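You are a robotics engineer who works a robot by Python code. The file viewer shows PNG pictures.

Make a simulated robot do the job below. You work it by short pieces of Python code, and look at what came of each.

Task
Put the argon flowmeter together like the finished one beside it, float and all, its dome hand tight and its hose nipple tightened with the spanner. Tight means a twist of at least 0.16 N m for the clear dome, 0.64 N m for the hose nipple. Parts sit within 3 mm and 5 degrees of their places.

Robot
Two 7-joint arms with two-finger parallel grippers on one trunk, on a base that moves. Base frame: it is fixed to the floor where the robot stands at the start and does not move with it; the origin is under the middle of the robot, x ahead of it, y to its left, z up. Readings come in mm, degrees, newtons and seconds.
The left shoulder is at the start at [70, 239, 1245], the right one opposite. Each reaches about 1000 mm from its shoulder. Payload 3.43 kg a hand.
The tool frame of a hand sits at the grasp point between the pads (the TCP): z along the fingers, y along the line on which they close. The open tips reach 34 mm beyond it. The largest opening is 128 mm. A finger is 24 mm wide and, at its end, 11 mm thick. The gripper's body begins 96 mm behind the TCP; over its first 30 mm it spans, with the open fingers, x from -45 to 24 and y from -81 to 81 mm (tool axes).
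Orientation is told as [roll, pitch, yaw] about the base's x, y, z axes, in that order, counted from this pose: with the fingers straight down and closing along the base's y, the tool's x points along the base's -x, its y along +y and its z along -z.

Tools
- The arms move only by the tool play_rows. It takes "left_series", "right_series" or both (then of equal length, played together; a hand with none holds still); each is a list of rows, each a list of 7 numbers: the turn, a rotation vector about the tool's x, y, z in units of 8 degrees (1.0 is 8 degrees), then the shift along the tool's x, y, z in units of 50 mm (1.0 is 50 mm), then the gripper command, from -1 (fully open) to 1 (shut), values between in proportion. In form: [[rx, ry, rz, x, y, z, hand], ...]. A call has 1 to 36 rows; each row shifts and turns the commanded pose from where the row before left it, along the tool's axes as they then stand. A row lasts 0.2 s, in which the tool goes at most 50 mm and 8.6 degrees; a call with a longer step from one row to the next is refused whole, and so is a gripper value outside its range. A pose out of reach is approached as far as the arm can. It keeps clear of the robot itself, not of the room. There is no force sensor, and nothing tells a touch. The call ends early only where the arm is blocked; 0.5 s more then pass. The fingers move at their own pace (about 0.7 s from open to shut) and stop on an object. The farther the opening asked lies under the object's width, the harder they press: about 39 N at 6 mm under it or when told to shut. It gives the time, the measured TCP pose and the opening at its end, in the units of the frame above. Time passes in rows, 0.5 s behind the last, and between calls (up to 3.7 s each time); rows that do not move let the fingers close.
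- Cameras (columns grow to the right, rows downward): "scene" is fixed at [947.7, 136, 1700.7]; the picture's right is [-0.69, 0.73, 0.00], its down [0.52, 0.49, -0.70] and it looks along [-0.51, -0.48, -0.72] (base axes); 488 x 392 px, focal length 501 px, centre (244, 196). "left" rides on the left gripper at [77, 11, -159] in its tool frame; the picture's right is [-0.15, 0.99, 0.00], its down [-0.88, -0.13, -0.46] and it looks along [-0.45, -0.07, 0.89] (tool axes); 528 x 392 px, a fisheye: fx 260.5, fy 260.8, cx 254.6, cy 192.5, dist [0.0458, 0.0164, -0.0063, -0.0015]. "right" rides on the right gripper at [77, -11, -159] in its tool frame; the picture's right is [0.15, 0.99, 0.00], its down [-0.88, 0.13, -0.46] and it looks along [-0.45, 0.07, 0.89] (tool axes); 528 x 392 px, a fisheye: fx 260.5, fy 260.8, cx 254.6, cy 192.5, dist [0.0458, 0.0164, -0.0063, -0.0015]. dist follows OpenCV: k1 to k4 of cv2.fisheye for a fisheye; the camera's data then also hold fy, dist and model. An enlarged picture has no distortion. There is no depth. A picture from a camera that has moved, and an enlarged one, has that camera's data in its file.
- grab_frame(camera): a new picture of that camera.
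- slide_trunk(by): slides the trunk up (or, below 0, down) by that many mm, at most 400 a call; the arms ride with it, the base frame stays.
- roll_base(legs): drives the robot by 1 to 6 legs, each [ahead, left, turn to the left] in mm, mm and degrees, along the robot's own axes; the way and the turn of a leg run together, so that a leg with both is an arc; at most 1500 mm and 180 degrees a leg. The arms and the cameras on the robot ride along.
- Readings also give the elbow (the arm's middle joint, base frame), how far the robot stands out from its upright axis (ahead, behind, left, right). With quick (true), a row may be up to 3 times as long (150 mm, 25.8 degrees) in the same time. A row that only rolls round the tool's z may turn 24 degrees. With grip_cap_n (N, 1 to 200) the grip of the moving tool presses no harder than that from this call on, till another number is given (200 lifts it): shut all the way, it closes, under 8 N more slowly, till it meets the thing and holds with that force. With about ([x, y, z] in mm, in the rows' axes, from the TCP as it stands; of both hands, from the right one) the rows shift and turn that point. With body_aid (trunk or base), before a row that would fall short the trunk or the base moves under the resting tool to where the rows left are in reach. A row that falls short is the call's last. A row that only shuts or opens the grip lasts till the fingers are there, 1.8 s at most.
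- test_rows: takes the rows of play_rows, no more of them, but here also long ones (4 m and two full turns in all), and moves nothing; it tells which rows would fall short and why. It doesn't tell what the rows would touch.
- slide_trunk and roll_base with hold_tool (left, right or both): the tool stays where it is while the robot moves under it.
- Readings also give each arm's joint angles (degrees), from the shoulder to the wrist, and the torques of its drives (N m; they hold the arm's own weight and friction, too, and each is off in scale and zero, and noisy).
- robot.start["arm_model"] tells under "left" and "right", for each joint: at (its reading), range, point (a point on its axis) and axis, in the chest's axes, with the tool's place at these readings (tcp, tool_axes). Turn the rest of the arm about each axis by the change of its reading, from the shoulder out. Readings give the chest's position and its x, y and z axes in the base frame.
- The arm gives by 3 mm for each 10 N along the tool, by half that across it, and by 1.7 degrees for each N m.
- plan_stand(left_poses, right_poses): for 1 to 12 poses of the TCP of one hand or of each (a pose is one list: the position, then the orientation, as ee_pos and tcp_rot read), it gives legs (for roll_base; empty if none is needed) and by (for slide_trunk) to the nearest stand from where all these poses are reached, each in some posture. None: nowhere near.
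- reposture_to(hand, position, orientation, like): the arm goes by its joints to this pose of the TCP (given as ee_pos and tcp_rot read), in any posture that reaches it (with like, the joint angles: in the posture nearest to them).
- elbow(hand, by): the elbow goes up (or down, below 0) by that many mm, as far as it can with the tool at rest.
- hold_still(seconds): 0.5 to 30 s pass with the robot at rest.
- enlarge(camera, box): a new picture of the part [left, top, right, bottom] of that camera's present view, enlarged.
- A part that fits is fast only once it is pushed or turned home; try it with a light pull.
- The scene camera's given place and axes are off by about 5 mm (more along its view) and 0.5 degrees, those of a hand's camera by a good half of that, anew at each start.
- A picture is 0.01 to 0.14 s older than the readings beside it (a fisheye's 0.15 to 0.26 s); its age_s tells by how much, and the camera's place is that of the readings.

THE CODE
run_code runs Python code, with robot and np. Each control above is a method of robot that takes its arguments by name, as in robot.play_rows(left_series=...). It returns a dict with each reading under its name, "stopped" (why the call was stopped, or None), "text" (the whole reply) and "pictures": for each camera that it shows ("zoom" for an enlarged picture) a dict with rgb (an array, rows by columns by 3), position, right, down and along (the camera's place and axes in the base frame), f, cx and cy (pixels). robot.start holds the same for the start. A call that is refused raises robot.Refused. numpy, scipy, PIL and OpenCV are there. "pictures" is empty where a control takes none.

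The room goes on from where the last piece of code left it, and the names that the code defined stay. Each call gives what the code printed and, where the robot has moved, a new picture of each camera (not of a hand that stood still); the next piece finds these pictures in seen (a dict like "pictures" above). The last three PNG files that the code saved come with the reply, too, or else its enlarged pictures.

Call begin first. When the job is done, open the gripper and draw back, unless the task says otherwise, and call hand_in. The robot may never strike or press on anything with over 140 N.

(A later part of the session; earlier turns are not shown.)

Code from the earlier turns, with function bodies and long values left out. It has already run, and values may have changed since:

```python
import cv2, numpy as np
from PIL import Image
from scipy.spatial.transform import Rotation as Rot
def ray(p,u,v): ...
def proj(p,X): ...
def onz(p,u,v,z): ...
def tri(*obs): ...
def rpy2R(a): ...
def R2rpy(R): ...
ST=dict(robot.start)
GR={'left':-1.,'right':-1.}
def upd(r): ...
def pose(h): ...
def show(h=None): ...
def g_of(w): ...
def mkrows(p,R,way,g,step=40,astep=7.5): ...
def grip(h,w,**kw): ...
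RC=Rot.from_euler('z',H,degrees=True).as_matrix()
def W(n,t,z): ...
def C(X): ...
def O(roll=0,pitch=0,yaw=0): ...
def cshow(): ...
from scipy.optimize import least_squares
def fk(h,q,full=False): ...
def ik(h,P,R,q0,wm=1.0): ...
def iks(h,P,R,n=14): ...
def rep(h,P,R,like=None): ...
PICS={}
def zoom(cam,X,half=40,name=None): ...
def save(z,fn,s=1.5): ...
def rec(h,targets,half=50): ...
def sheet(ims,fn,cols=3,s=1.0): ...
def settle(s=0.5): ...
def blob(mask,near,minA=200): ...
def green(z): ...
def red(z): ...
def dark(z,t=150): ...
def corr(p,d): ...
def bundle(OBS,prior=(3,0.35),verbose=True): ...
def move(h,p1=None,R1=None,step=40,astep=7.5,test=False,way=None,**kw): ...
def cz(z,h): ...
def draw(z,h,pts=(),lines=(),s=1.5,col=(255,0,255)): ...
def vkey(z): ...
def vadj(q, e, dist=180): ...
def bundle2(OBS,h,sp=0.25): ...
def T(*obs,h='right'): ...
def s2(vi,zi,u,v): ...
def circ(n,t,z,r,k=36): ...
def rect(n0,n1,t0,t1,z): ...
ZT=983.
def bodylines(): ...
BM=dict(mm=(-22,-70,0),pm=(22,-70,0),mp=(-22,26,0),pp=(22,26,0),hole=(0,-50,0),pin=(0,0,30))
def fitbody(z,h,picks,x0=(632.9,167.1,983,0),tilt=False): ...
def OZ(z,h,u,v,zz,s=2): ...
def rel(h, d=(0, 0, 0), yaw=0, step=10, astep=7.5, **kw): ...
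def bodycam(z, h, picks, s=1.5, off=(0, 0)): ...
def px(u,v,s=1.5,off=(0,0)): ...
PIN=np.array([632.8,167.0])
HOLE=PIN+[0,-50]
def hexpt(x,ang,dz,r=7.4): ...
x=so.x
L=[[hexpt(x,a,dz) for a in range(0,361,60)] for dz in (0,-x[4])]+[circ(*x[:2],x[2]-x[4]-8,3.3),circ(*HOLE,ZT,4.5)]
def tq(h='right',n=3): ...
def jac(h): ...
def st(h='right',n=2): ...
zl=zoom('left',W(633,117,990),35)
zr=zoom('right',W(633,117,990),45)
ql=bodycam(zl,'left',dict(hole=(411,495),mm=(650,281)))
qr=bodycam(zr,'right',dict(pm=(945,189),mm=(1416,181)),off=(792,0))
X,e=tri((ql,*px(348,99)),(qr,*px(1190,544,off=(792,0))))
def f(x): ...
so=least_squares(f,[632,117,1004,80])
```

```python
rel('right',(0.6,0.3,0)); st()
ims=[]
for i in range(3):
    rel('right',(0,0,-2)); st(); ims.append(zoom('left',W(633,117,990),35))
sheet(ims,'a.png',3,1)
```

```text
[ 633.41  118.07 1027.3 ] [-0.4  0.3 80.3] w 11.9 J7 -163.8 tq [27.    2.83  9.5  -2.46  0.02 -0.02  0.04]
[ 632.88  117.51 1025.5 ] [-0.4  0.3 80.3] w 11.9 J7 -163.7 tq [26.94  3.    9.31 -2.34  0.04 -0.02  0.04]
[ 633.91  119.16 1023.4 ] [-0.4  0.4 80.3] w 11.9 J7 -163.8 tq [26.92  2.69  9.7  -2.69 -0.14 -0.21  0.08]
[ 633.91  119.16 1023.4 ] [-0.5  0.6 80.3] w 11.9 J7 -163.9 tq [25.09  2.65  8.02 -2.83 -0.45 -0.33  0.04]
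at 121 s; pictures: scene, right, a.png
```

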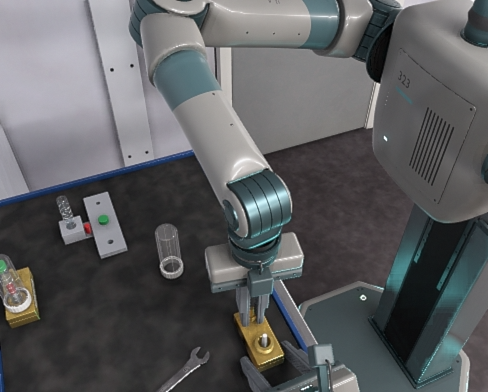

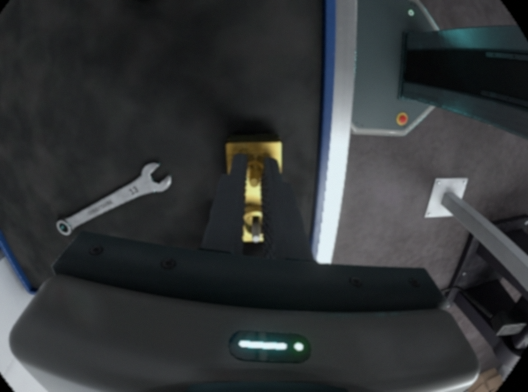

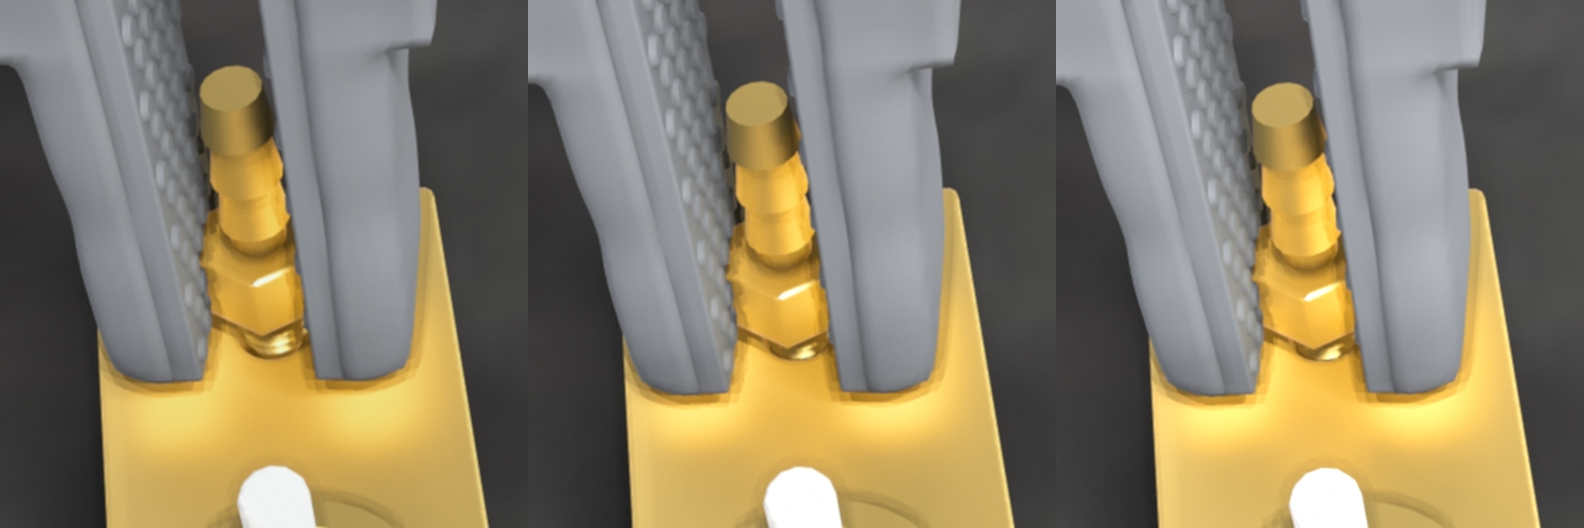

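```python
rel('right',(-0.3,-0.2,0))
def spin(h,ang,dz=0,rate=12):
    # turn about the tool's own z (clockwise from above for ang>0), feeding dz mm along the tool
    n=int(np.ceil(abs(ang)/rate)); 
    if dz==0: rows=[[0,0,ang/n/8,0,0,0,GR[h]]]*n
    else:
        n=int(np.ceil(abs(ang)/min(rate,8))); rows=[[0,0,ang/n/8,0,0,dz/n/50,GR[h]]]*n
    for i in range(0,len(rows),36):
        r=upd(robot.play_rows(**{h+'_series':rows[i:i+36]}))
        if 'out of reach' in r['text'] or r.get('stopped'): print('!!',r['text'][-500:]); break
    return r
ims=[]
for i in range(3):
    spin('right',60,0.2); st(); ims.append(zoom('left',W(633,117,990),35))
sheet(ims,'a.png',3,1)
```

```text
[ 634.08  117.27 1023.  ] [-0.6 -0.4 20.2] w 11.9 J7 -105.3 tq [24.62  1.8   8.21 -1.54  0.68 -0.22  0.06]
[ 632.71  116.89 1022.8 ] [ -0.1  -0.3 -39.5] w 11.9 J7 -49.2 tq [23.24  3.34  7.74 -2.66  0.39 -0.68  0.09]
[ 632.12  118.27 1022.9 ] [  0.   -0.5 -99.4] w 11.9 J7 4.9 tq [23.8   5.35  6.99 -5.07 -0.17 -0.92  0.08]
at 130 s; pictures: scene, right, a.png
```

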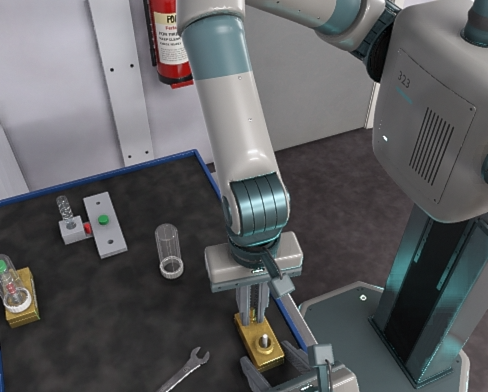

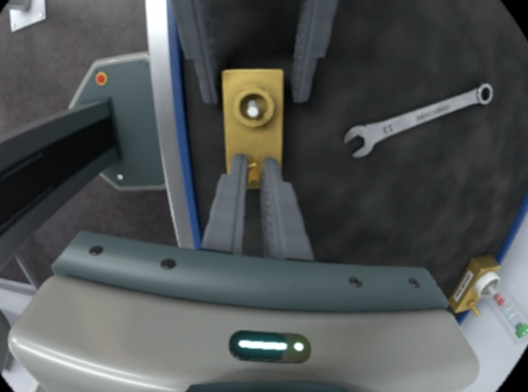

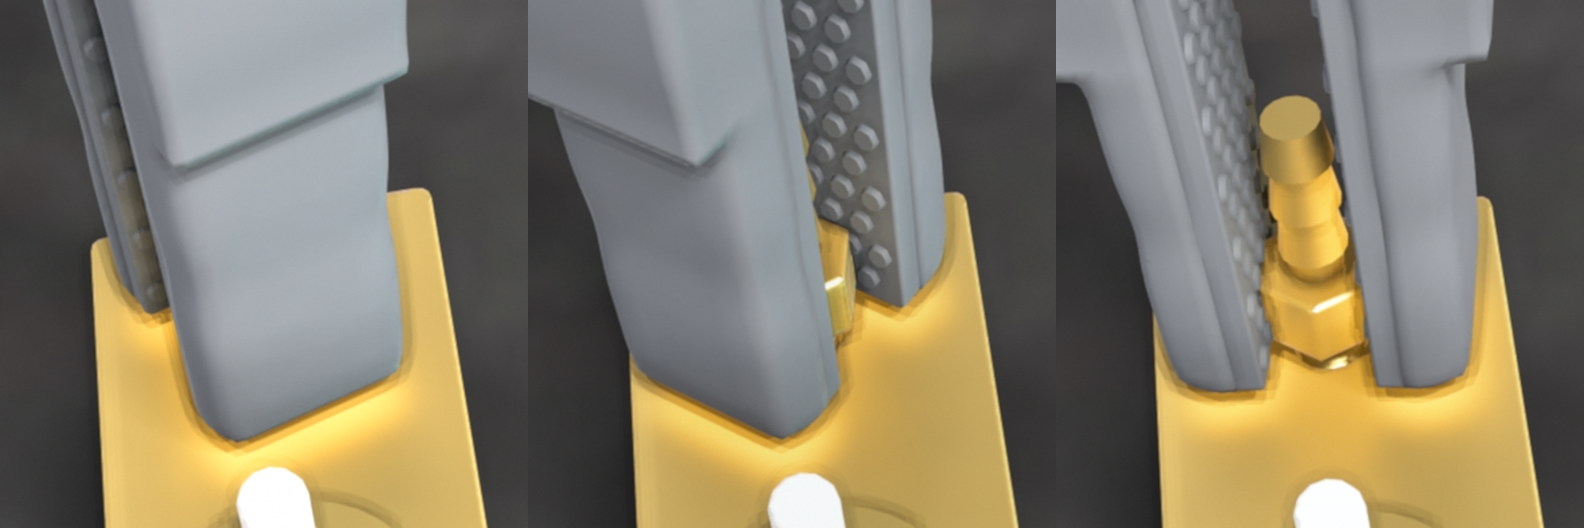

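```python
zl=zoom('left',W(633,117,990),35); zr=zoom('right',W(633,117,990),40)
sheet([zl,zr],'a.png',2,1.5)
f1=robot.grab_frame(camera='left')['pictures']['left']
z=zoom('left',W(634,160,985),75); 
d=np.abs(z['rgb'].astype(int)-PICS['Lref']['rgb'].astype(int)).astype(np.uint8)
print(z['cx'],z['cy'],PICS['Lref']['cx'],PICS['Lref']['cy'])
sheet([PICS['Lref'],z,d*2],'b.png',3,1)
```

```text
277.2 447.9 277.2 447.9
at 130 s; pictures: a.png, b.png
```

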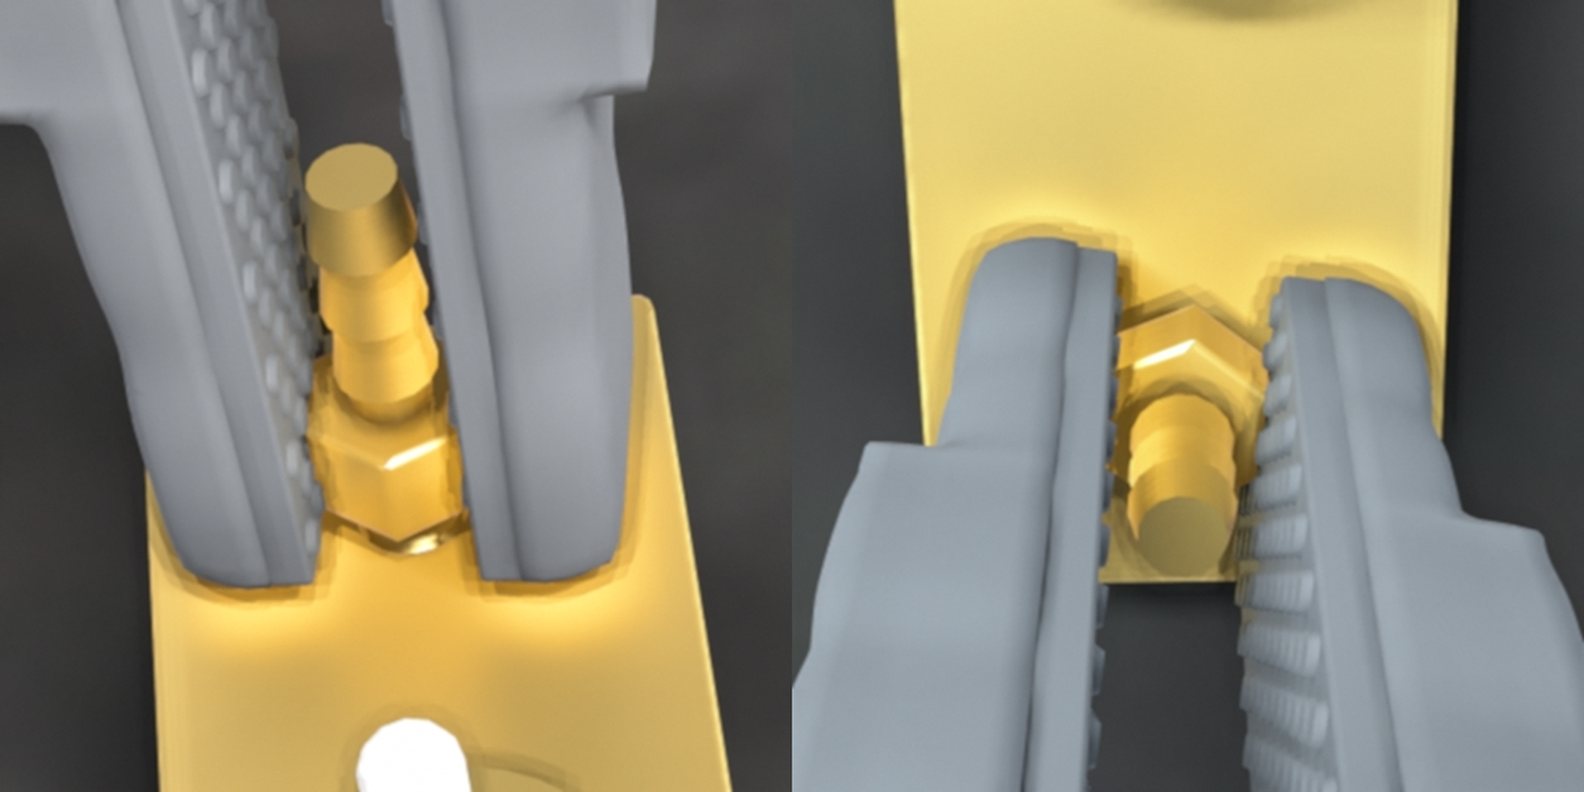

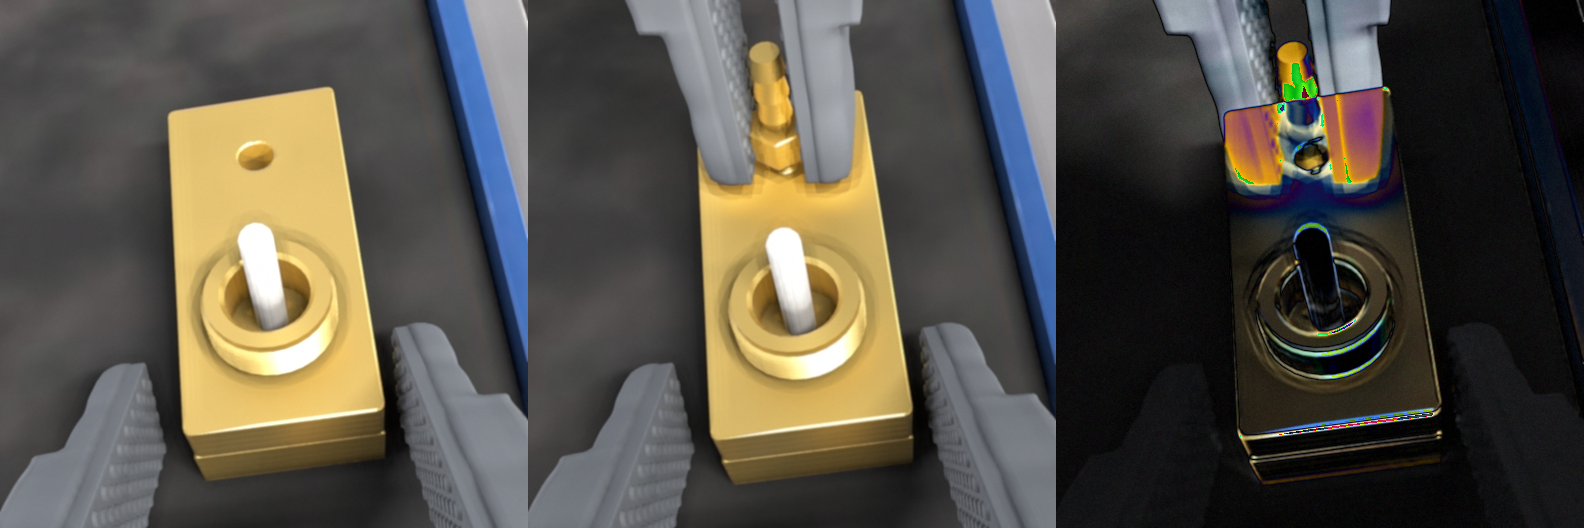

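```python
p,R=pose('right'); q=cz(zr,'right')
def intool(q,p,R,uv,zt):
    o,d=ray(q,*uv); o=R.T@(o-p); d=R.T@d; return o+d*(zt-o[2])/d[2]
print(intool(q,p,R,px(1192,341,off=(792,0)),27),intool(q,p,R,px(1191,305,off=(792,0)),35.3),intool(q,p,R,px(1181,535,off=(792,0)),7.4))
print('tips',intool(q,p,R,px(1117,252,off=(792,0)),34),intool(q,p,R,px(1283,277,off=(792,0)),34))
ql=cz(zl,'left')
zt=C(p)[2]-34+2
for uv in [(314,583),(481,579)]: print('tip',C(onz(ql,*px(*uv),zt)))
print('hexbot',C(onz(ql,*px(399,541),zt-1.3)),'hextop',C(onz(ql,*px(387,465),zt+7)),'top',C(onz(ql,*px(353,177),zt+26.6)))
```

```text
[ 8.21 -0.43 27.  ] [ 8.16 -0.44 35.3 ] [ 0.74 -0.29  7.4 ]
tips [12.16 -6.95 34.  ] [11.98  6.37 34.  ]
tip [640.7  128.57 990.9 ]
tip [627.68 130.7  990.9 ]
hexbot [633.81 124.45 989.6 ] hextop [633.57 124.58 997.9 ] top [ 632.53  116.9  1017.5 ]
at 130 s; pictures: none, as the robot has not moved
```

```python
rel('left',(-1.3,0,0)); st('left',1)
grip('left',0,grip_cap_n=200); st('left',1); st()
rel('right',(0,-0.6,0)); st()
def spin(h,ang,dz=0,about=None):
    n=int(np.ceil(abs(ang)/8)); rows=[[0,0,ang/n/8,0,0,dz/n/50,GR[h]]]*n
    kw={} if about is None else {'about':list(about)}
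    for i in range(0,len(rows),36):
        r=upd(robot.play_rows(**{h+'_series':rows[i:i+36]},**kw))
        if 'out of reach' in r['text'] or r.get('stopped'): print('!!',r['text'][-500:]); break
    return r
ims=[zoom('left',W(633,117,990),35)]
for i in range(2):
    spin('right',80,0.25,about=(1.1,-0.2,34)); st(); ims.append(zoom('left',W(633,117,990),35))
sheet(ims,'a.png',3,1)
```

```text
[633.63 200.65 991.3 ] [ 0.1 51.6 90.1] w 57.5 J7 -59.3 tq [12.72  3.22  4.96  1.17  0.6  -0.6   0.14]
left width 44.1
[634.14 200.98 991.3 ] [ 0.2 51.6 89.9] w 44.1 J7 -59.5 tq [14.36  3.32  5.36  0.59  0.59 -1.2   0.28]
[ 632.39  118.39 1022.9 ] [  0.2  -0.3 -99.3] w 11.9 J7 4.9 tq [23.64  5.29  7.1  -4.68  0.04 -0.79  0.07]
[ 632.39  118.39 1022.9 ] [  0.2  -0.2 -99.3] w 11.9 J7 5.0 tq [23.63  5.38  6.79 -4.01  0.16 -0.55  0.08]
[ 632.17  119.16 1022.4 ] [   0.4   -0.1 -179.6] w 11.9 J7 84.1 tq [23.46  6.17  5.73 -4.68 -0.17 -0.21  0.03]
[ 632.81  120.2  1022.1 ] [  0.1   0.3 100.1] w 11.9 J7 157.8 tq [22.31  6.96  4.19 -4.27  0.05 -0.03  0.06]
at 142 s; pictures: scene, right, left, a.png
```

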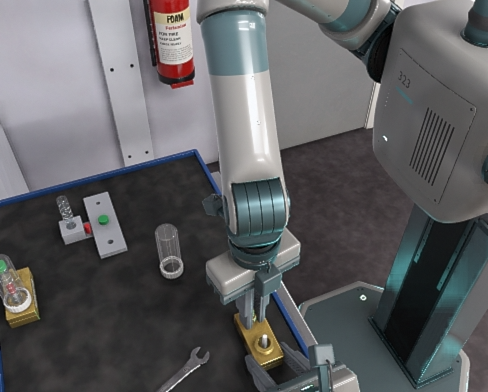

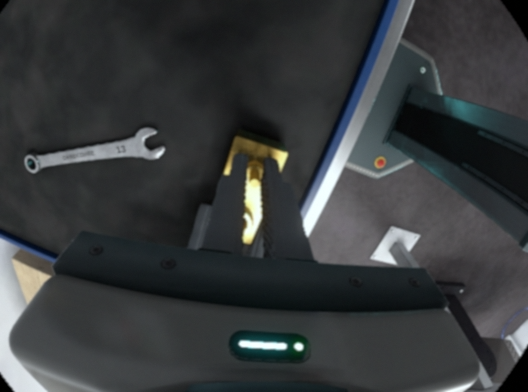

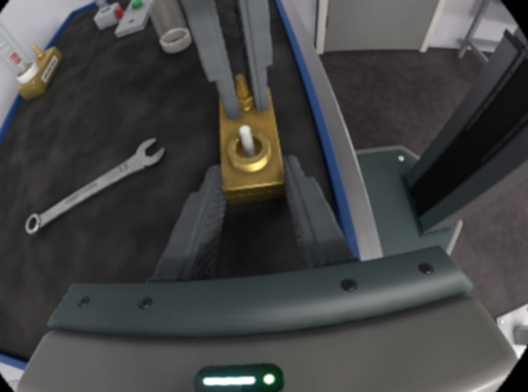

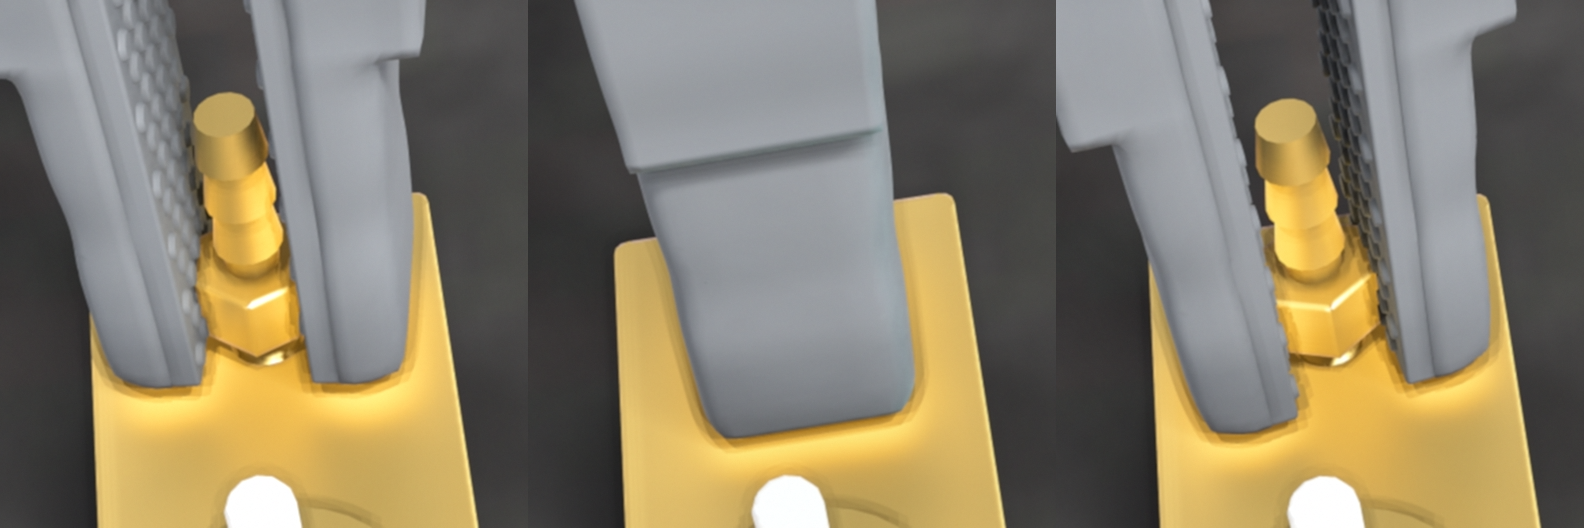

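```python
rel('right',(0,0,2.0)); st()
grip('right',24); st(n=1)
def tshift(h,d): return upd(robot.play_rows(**{h+'_series':[[0,0,0,d[0]/50,d[1]/50,d[2]/50,GR[h]]]}))
tshift('right',(1.1,-0.2,0))
def unwind(h,ang):
    n=int(np.ceil(abs(ang)/20)); return upd(robot.play_rows(**{h+'_series':[[0,0,-ang/n/8,0,0,0,GR[h]]]*n}))
z1=zoom('right',W(633,117,990),40); pr1=pose('right')
unwind('right',300); st(); cshow()
zl=zoom('left',W(633,117,990),35); zr=zoom('right',W(633,117,990),40)
def axisdraw(z,pr,zs=(7.4,27,35.3),rs=(3.3,7.5,7.5),s=1):
    p,R=pr
    return draw(z,'right',lines=[[p+R@np.array([r*np.cos(a),r*np.sin(a),zt]) for a in np.linspace(0,2*np.pi,37)] for zt,r in zip(zs,rs)],s=s)
sheet([axisdraw(z1,pr1),axisdraw(zr,pose('right')),zl],'a.png',3,1)
```

```text
[ 632.95  120.38 1022.1 ] [  0.1   0.3 100.2] w 11.9 J7 157.7 tq [24.92  7.39  6.57 -5.38  0.39 -0.18  0.03]
right width 24.0
[ 632.25  118.98 1023.9 ] [  0.2   0.3 100.3] w 24.0 J7 157.6 tq [23.25  7.61  4.9  -4.96  0.03  0.    0.06]
[ 632.22  119.3  1023.3 ] [-0.4  0.1 40.2] w 24.0 J7 -122.2 tq [27.37  1.56  9.84 -1.57  0.09 -0.04  0.09]
left [633.93 202.96 990.5 ] [ 0.  51.7 89.9] w 44.1 q [76.7, 68.7, -90.8, 119.8, -57.8, 45.1, -59.6] el [ 402.61  625.98 1198.9 ]
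right [ 632.22  119.3  1023.3 ] [-0.4  0.1 40.2] w 24.0 q [101.5, 1.0, -99.6, 100.9, -80.7, 79.1, -122.2] el [ 641.23 -215.02 1321.5 ]
at 150 s; pictures: scene, right, a.png
```

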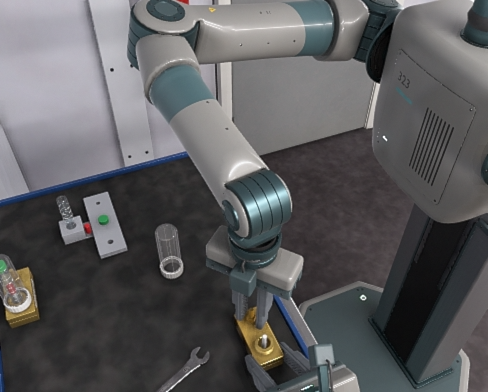

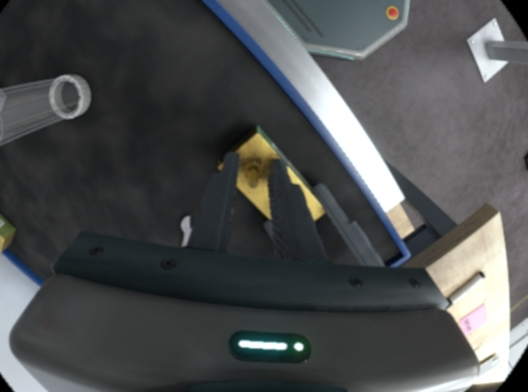

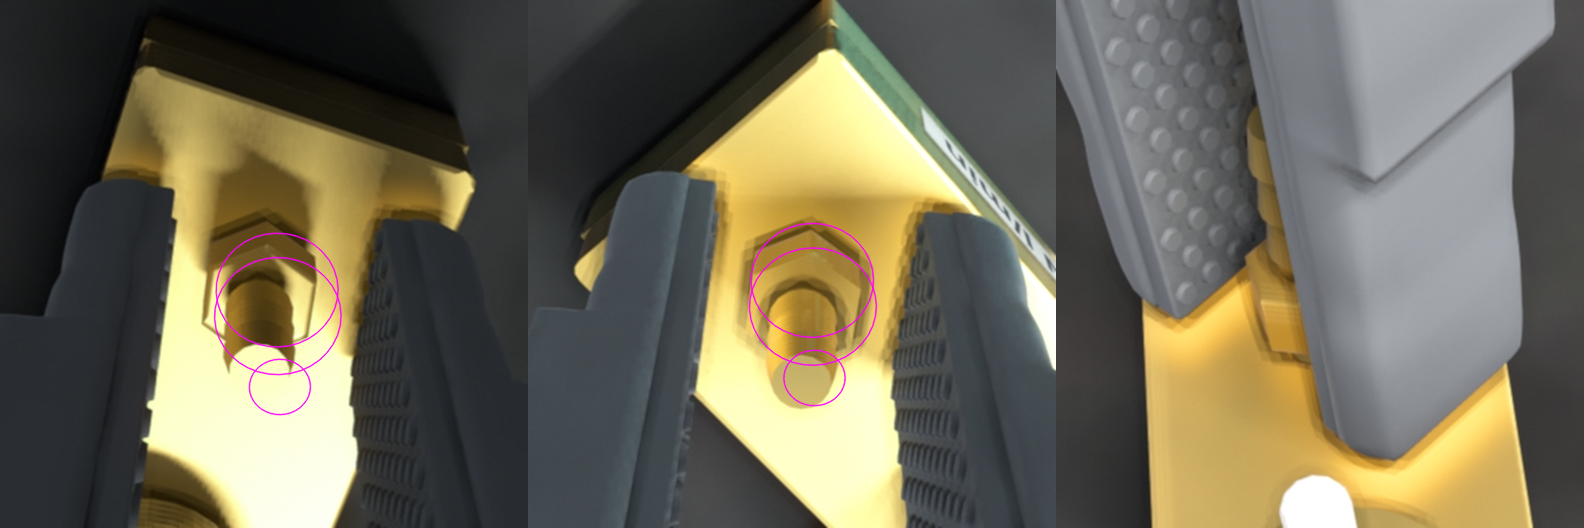

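```python
def latF(t,h='right',lever=34,t0=(0.05,-0.03)):
    J=jac(h); p,R=pose(h); r=RC.T@R[:,2]*lever/1000
    Jt=J[:2]+np.cross(J[3:].T,r).T[:2]
    return np.linalg.solve(Jt[:,4:6].T,np.array(t[4:6])-t0)
def screw(total,step,pitch,lim=0.16,lever=34,gain=0.13):
    done=0
    while done<total-1e-6:
        a=min(step,total-done); spin('right',a,pitch*a/360); done+=a
        t=tq('right',1); F=latF(t,lever=lever); p,R=pose('right')
        print(done,C(p),'yaw',R2rpy(RC.T@R).round(1),'J7',ST['right_joint angles'][6],'t7',t[6],'F',F,'t1,3',t[0],t[2],'w',ST['right_grip_width'])
        if abs(t[6]-0.06)>lim: print('torque up'); return done
        if np.linalg.norm(F)>1.5: rel('right',(*(-F*gain).clip(-1,1),0))
    return done
tshift('right',(0,-1.3,0.8)); grip('right',0,grip_cap_n=20); t=st(); print(latF(t))
TURN=340+screw(300,50,1.25)
zl=zoom('left',W(633,117,990),35); save(zl,'a.png')
```

```text
right width 12.2
[ 633.25  118.43 1023.2 ] [-0.3  0.3 40.3] w 12.2 J7 -122.5 tq [27.14  3.06  9.22 -1.81  0.    0.57  0.07]
[ 0.49 -2.19]
50 [ 633.04  117.91 1023.  ] yaw [-0.3  0.  -9.8] J7 -72.9 t7 0.09 F [-0.99 -2.44] t1,3 26.7 8.78 w 12.2
100 [ 632.71  116.89 1022.4 ] yaw [ -0.1  -0.1 -59.9] J7 -24.0 t7 0.05 F [ 0.88 -2.29] t1,3 27.51 8.41 w 12.1
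150 [ 632.84  117.6  1022.2 ] yaw [   0.3   -0.2 -109.8] J7 24.5 t7 0.01 F [1.93 0.09] t1,3 26.9 9.06 w 12.2
200 [ 632.15  117.19 1022.  ] yaw [   0.3    0.  -159.8] J7 72.5 t7 0.04 F [ 0.53 -2.35] t1,3 26.37 7.13 w 12.2
250 [ 632.51  118.12 1021.7 ] yaw [  0.2   0.1 150.4] J7 118.0 t7 0.07 F [-0.98 -2.01] t1,3 25.08 6.29 w 12.2
300 [ 633.65  118.5  1022.9 ] yaw [  0.    0.4 100.2] J7 160.2 t7 0.04 F [-0.86  1.72] t1,3 25.24 7.31 w 12.1
at 170 s; pictures: scene, right, a.png
```

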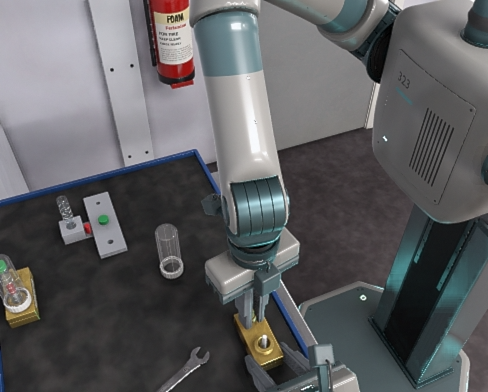

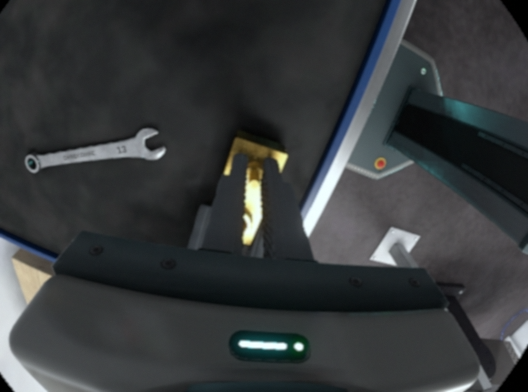

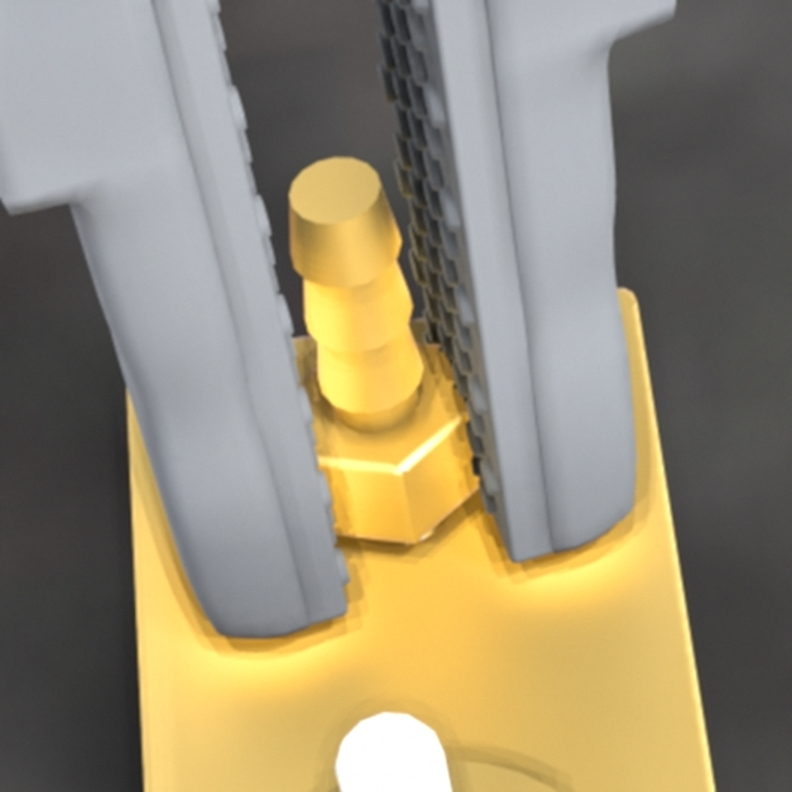

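```python
def stroke(step=50,back=300,d=(0.2,-0.6,0)):
    grip('right',24); unwind('right',back); rel('right',d); settle()
    z=zoom('right',W(633,117,990),40); im=axisdraw(z,pose('right'))
    grip('right',0); t=st(); F=latF(t); print(F)
    if np.linalg.norm(F)>1.5: rel('right',(*(-F*0.13).clip(-1,1),0))
    return screw(back,step,1.25),im
a,im=stroke(); TURN+=a
zl=zoom('left',W(633,117,990),35); sheet([im,zl],'a.png',2,1.5)
```

```text
right width 24.0
right width 12.2
[ 633.47  118.42 1022.3 ] [-0.1  0.1 40.5] w 12.1 J7 -122.5 tq [27.23  2.8   9.29 -1.79  0.01  0.56  0.07]
[ 0.43 -2.13]
50 [ 633.51  118.33 1022.1 ] yaw [-0.4 -0.1 -9.5] J7 -73.4 t7 -0.01 F [-1.31 -1.17] t1,3 26.41 9.69 w 12.1
100 [ 634.79  117.14 1022.5 ] yaw [  0.   -0.2 -59.6] J7 -23.9 t7 0.0 F [0.44 1.32] t1,3 26.86 10.07 w 12.1
150 [ 633.56  118.46 1021.7 ] yaw [   0.1   -0.5 -109.5] J7 24.2 t7 0.0 F [ 1.7  -0.19] t1,3 27.0 8.85 w 12.1
200 [ 633.44  118.74 1021.6 ] yaw [   0.2   -0.1 -159.6] J7 72.5 t7 0.05 F [1.88 0.2 ] t1,3 26.43 8.28 w 12.1
250 [ 633.21  118.52 1021.4 ] yaw [  0.2   0.1 150.6] J7 118.3 t7 0.02 F [ 0.09 -2.59] t1,3 26.52 6.61 w 12.1
300 [ 633.1   118.26 1021.7 ] yaw [  0.2   0.2 100.8] J7 160.8 t7 0.08 F [-0.97  0.74] t1,3 25.32 7.19 w 12.1
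at 195 s; pictures: scene, a.png
```

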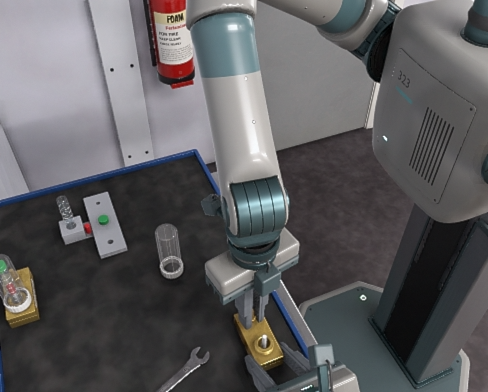

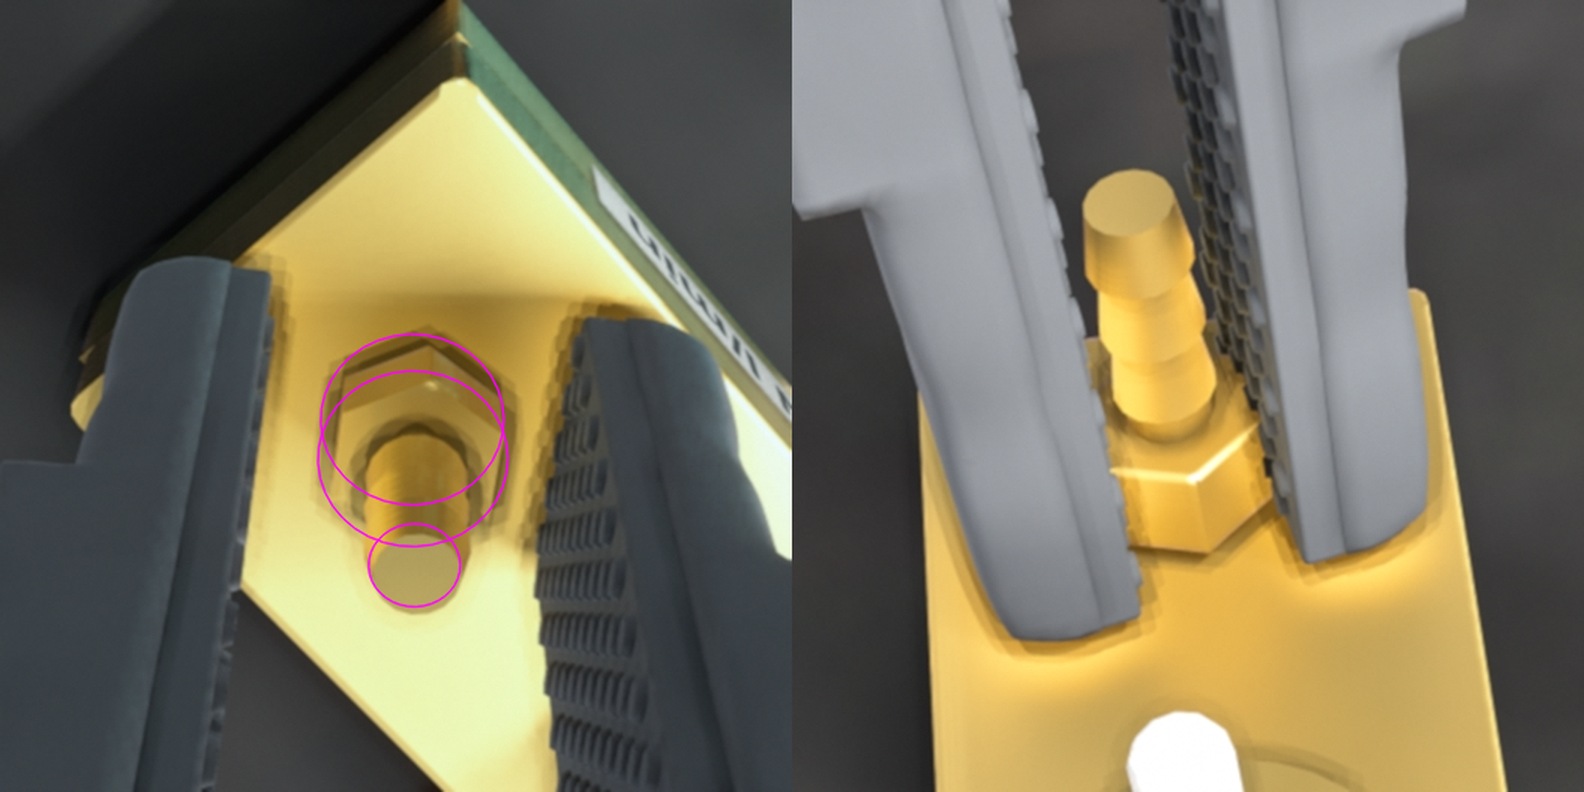

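```python
a,im=stroke(30,300,(0,-0.3,-0.7)); TURN+=a
zl=zoom('left',W(633,117,990),35); sheet([im,zl],'a.png',2,1.5)
```

```text
right width 23.8
right width 12.2
[ 633.79  117.69 1021.1 ] [-0.2  0.2 40.5] w 12.1 J7 -122.5 tq [27.39  2.96  9.27 -1.54 -0.04  0.54  0.07]
[ 0.61 -2.06]
30 [ 633.07  118.58 1021.8 ] yaw [-0.3  0.1 10.6] J7 -93.1 t7 0.04 F [-1.11  1.42] t1,3 27.04 10.68 w 12.1
60 [ 633.1   118.26 1021.7 ] yaw [ -0.1  -0.1 -19.5] J7 -63.3 t7 0.02 F [ 0.25 -1.98] t1,3 26.96 9.17 w 12.1
90 [ 633.29  118.34 1021.6 ] yaw [ -0.2  -0.3 -49.6] J7 -33.5 t7 0.08 F [-0.32  2.01] t1,3 29.15 12.58 w 12.1
120 [ 633.14  118.17 1021.5 ] yaw [ -0.1  -0.4 -79.6] J7 -4.4 t7 0.1 F [-0.78  1.37] t1,3 28.64 12.45 w 12.1
150 [ 633.13  117.95 1021.4 ] yaw [   0.2   -0.2 -109.5] J7 25.0 t7 0.04 F [-1.3  -1.06] t1,3 28.44 11.03 w 12.1
180 [ 633.27  118.12 1021.4 ] yaw [   0.3   -0.2 -139.3] J7 53.7 t7 0.06 F [-1.17 -0.76] t1,3 28.66 10.96 w 12.1
210 [ 633.46  118.2  1021.4 ] yaw [   0.5   -0.2 -169.4] J7 81.8 t7 0.04 F [-0.29  1.92] t1,3 28.53 11.21 w 12.2
240 [ 632.81  119.44 1021.  ] yaw [  0.1   0.1 160.6] J7 109.8 t7 0.03 F [-1.36 -1.45] t1,3 28.28 9.17 w 12.2
270 [ 633.42  118.29 1020.6 ] yaw [  0.    0.  130.6] J7 136.8 t7 0.09 F [0.61 0.01] t1,3 28.39 8.2 w 12.1
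300 [ 633.31  118.79 1020.3 ] yaw [ -0.2   0.5 100.6] J7 162.0 t7 0.03 F [0.76 1.21] t1,3 26.81 7.84 w 12.1
at 224 s; pictures: scene, a.png
```

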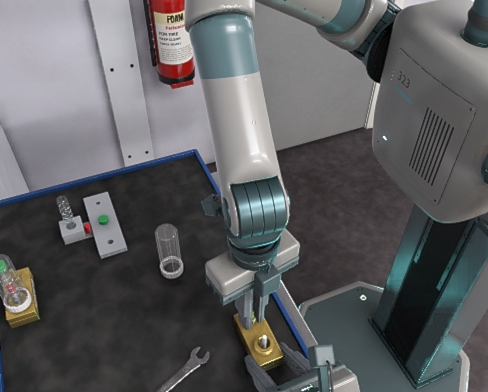

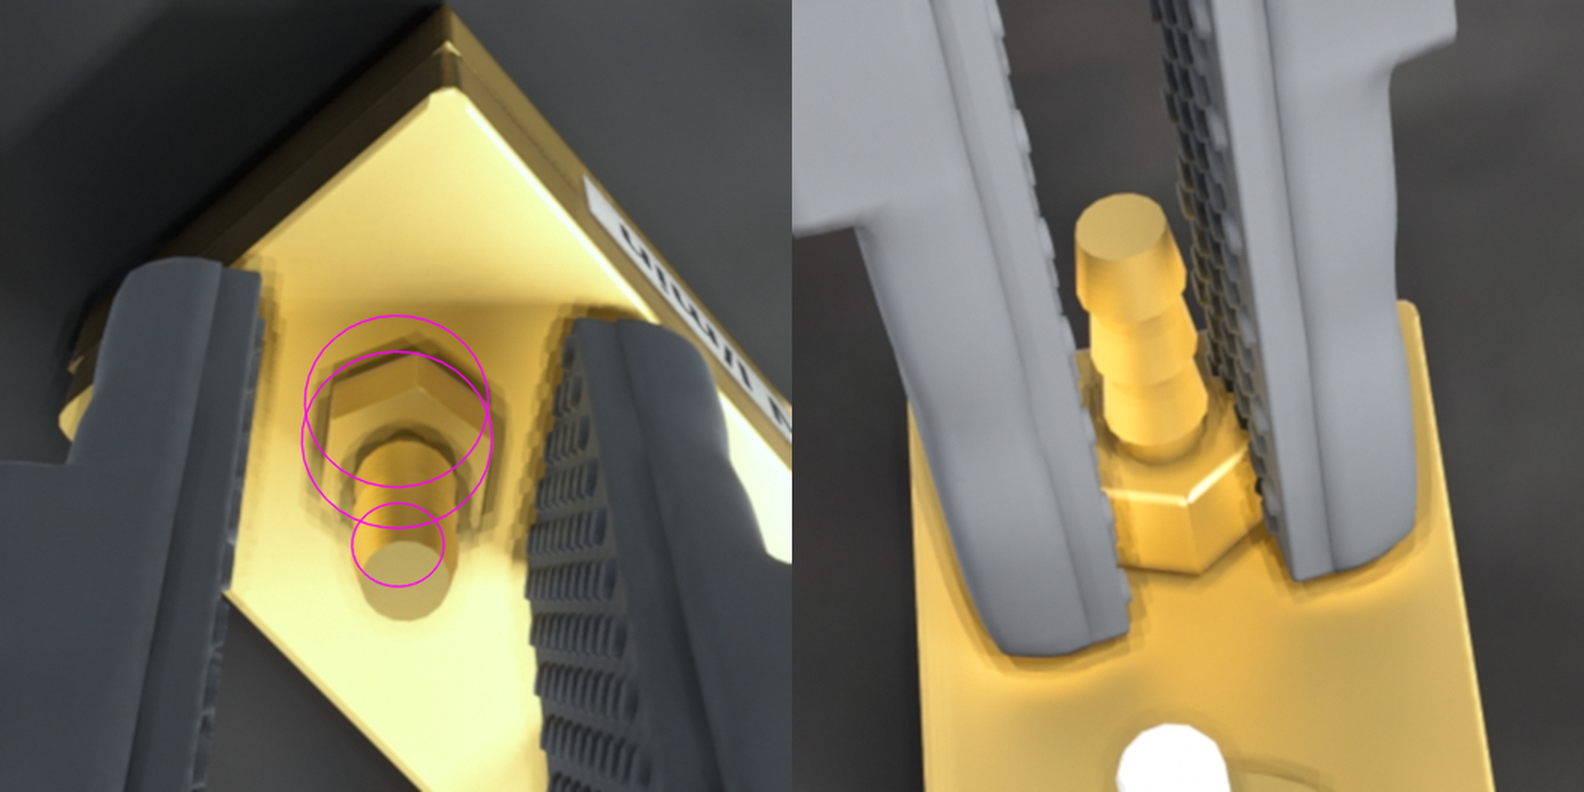

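```python
a,im=stroke(20,300,(0,-0.3,0)); TURN+=a
zl=zoom('left',W(633,117,990),35); sheet([im,zl],'a.png',2,1.5); print(TURN)
```

```text
right width 24.0
right width 12.1
[ 633.25  117.67 1022.2 ] [-0.2  0.2 40.3] w 12.1 J7 -122.4 tq [27.27  2.67  9.21 -1.62 -0.04  0.6   0.05]
[ 0.66 -2.28]
20 [ 633.37  117.4  1022.2 ] yaw [-0.2  0.1 20.7] J7 -103.0 t7 0.09 F [ 0.86 -2.46] t1,3 27.58 9.09 w 12.1
40 [ 633.29  117.58 1022.1 ] yaw [-0.4  0.1  0.3] J7 -82.9 t7 0.03 F [-0.91  1.67] t1,3 27.02 10.74 w 12.1
60 [ 633.07  117.59 1022.  ] yaw [ -0.2  -0.1 -19.4] J7 -63.4 t7 0.02 F [ 0.05 -1.3 ] t1,3 26.5 9.25 w 12.1
80 [ 633.6   117.61 1022.  ] yaw [ -0.2  -0.2 -39.6] J7 -43.6 t7 0.04 F [1.87 0.19] t1,3 27.63 9.96 w 12.1
100 [ 632.85  117.83 1021.7 ] yaw [  0.   -0.5 -59.7] J7 -23.4 t7 0.03 F [-1.27 -1.35] t1,3 26.59 9.31 w 12.1
120 [ 633.83  116.83 1021.  ] yaw [ -0.1  -0.5 -79.3] J7 -4.4 t7 0.06 F [1.52 0.13] t1,3 27.34 9.63 w 12.1
140 [ 633.41  116.54 1021.  ] yaw [  0.1  -0.2 -99.6] J7 15.6 t7 0.01 F [-1.13 -1.31] t1,3 26.09 8.95 w 12.1
160 [ 633.76  117.24 1021.3 ] yaw [   0.1   -0.4 -119.4] J7 34.2 t7 0.01 F [1.66 0.33] t1,3 26.75 8.93 w 12.1
180 [ 633.13  117.19 1021.2 ] yaw [   0.2   -0.2 -139.2] J7 53.7 t7 0.18 F [2.05 0.41] t1,3 26.91 8.61 w 12.3
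200 [ 632.96  117.33 1021.2 ] yaw [   0.3    0.1 -159.5] J7 73.3 t7 0.13 F [ 1.41 -0.06] t1,3 26.35 8.55 w 13.5
220 [ 633.24  117.45 1021.1 ] yaw [   0.3    0.4 -179.6] J7 92.4 t7 0.02 F [-2.  -1.1] t1,3 25.72 7.92 w 13.4
240 [ 632.55  118.79 1020.9 ] yaw [  0.1   0.3 160.7] J7 110.6 t7 0.22 F [-0.42  1.51] t1,3 25.8 8.45 w 12.3
260 [ 632.85  118.59 1020.9 ] yaw [  0.3   0.  140.7] J7 128.4 t7 0.15 F [0.56 0.99] t1,3 25.64 7.78 w 13.5
280 [ 634.18  117.53 1021.8 ] yaw [ -0.1   0.6 120.7] J7 146.6 t7 0.04 F [ 0.12 -0.49] t1,3 25.05 6.72 w 13.3
300 [ 634.27  117.57 1021.9 ] yaw [  0.1   0.4 100.3] J7 163.7 t7 0.15 F [-0.79  1.01] t1,3 27.37 8.09 w 12.3
1540
at 261 s; pictures: scene, a.png
```

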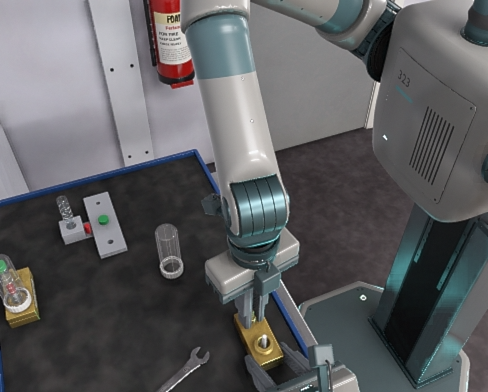

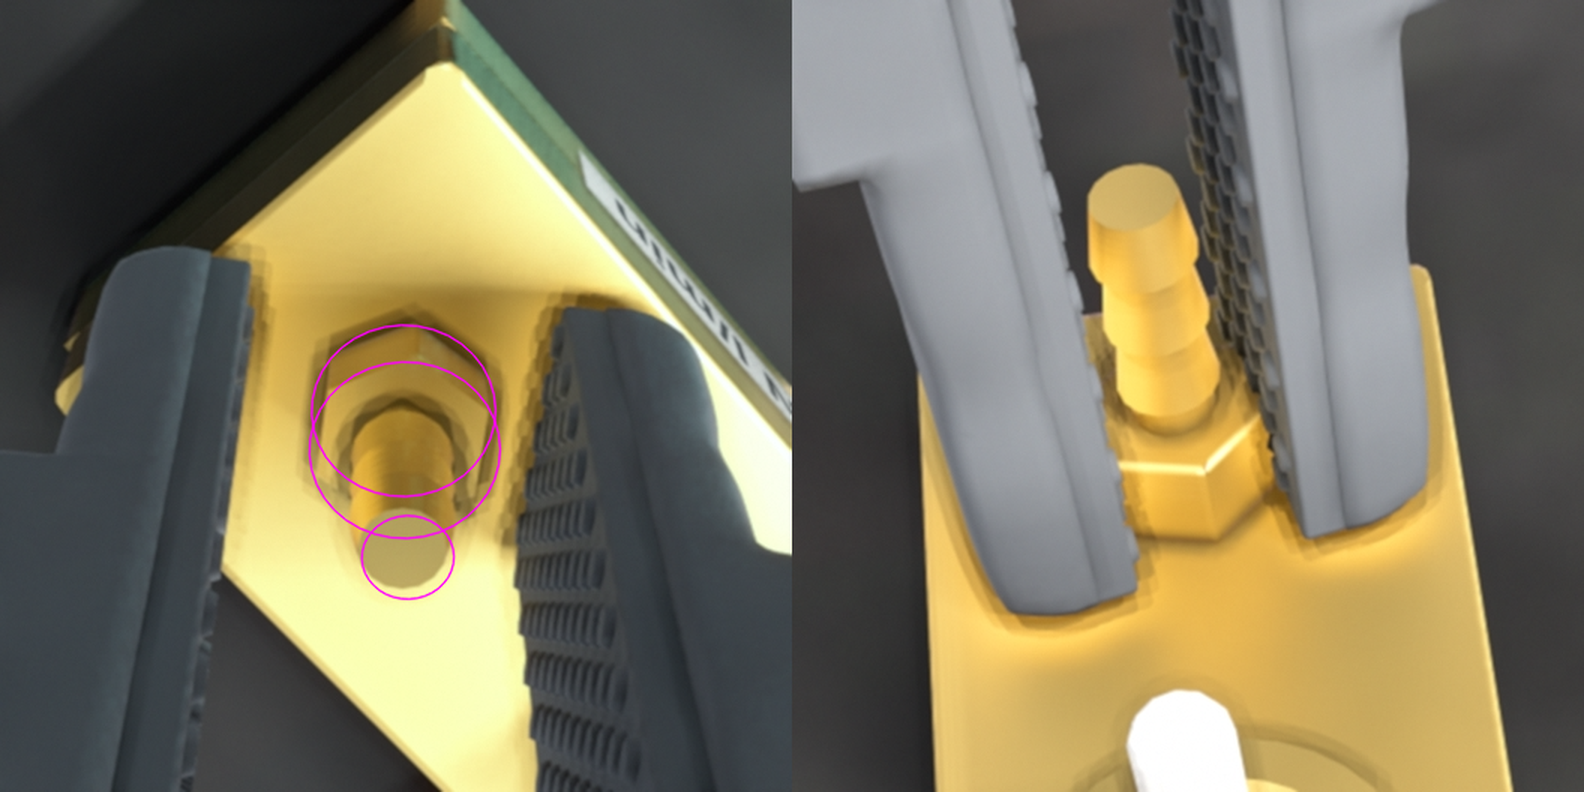

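```python
grip('right',30); rel('right',(0,0,50),step=15)
zl=zoom('left',W(633,140,990),50); PICS['nipseated']=zl
rel('right',(0,0,90),step=40); unwind('right',260)
TUBE=np.array([867.0,-200.7])
GR['right']=g_of(36)
move('right',way=[(W(760,-60,1170),O(0,0,0)),(W(*TUBE,1140),O(0,0,0)),(W(*TUBE,1103),O(0,0,0))]); settle(); cshow()
zr=zoom('right',W(*TUBE,1025),50)
def tubelines(c,z0=984,z1=1055): return [circ(*c,z0,8.5),circ(*c,z1,8),circ(*c,z1,5.5)]
sheet([zl,draw(zr,'right',lines=tubelines(TUBE),s=1)],'a.png',2,1.5)
```

```text
right width 30.5
left [634.05 203.44 991.7 ] [-0.  51.8 89.9] w 44.1 q [76.5, 68.9, -90.8, 119.8, -57.6, 45.0, -59.9] el [ 397.65  628.63 1199.1 ]
right [ 864.76 -201.54 1104.7 ] [0. 0. 0.] w 36.4 q [96.8, 29.3, -86.1, 75.2, -86.2, 98.4, -133.6] el [ 605.44 -417.6  1290.5 ]
at 271 s; pictures: scene, right, a.png
```

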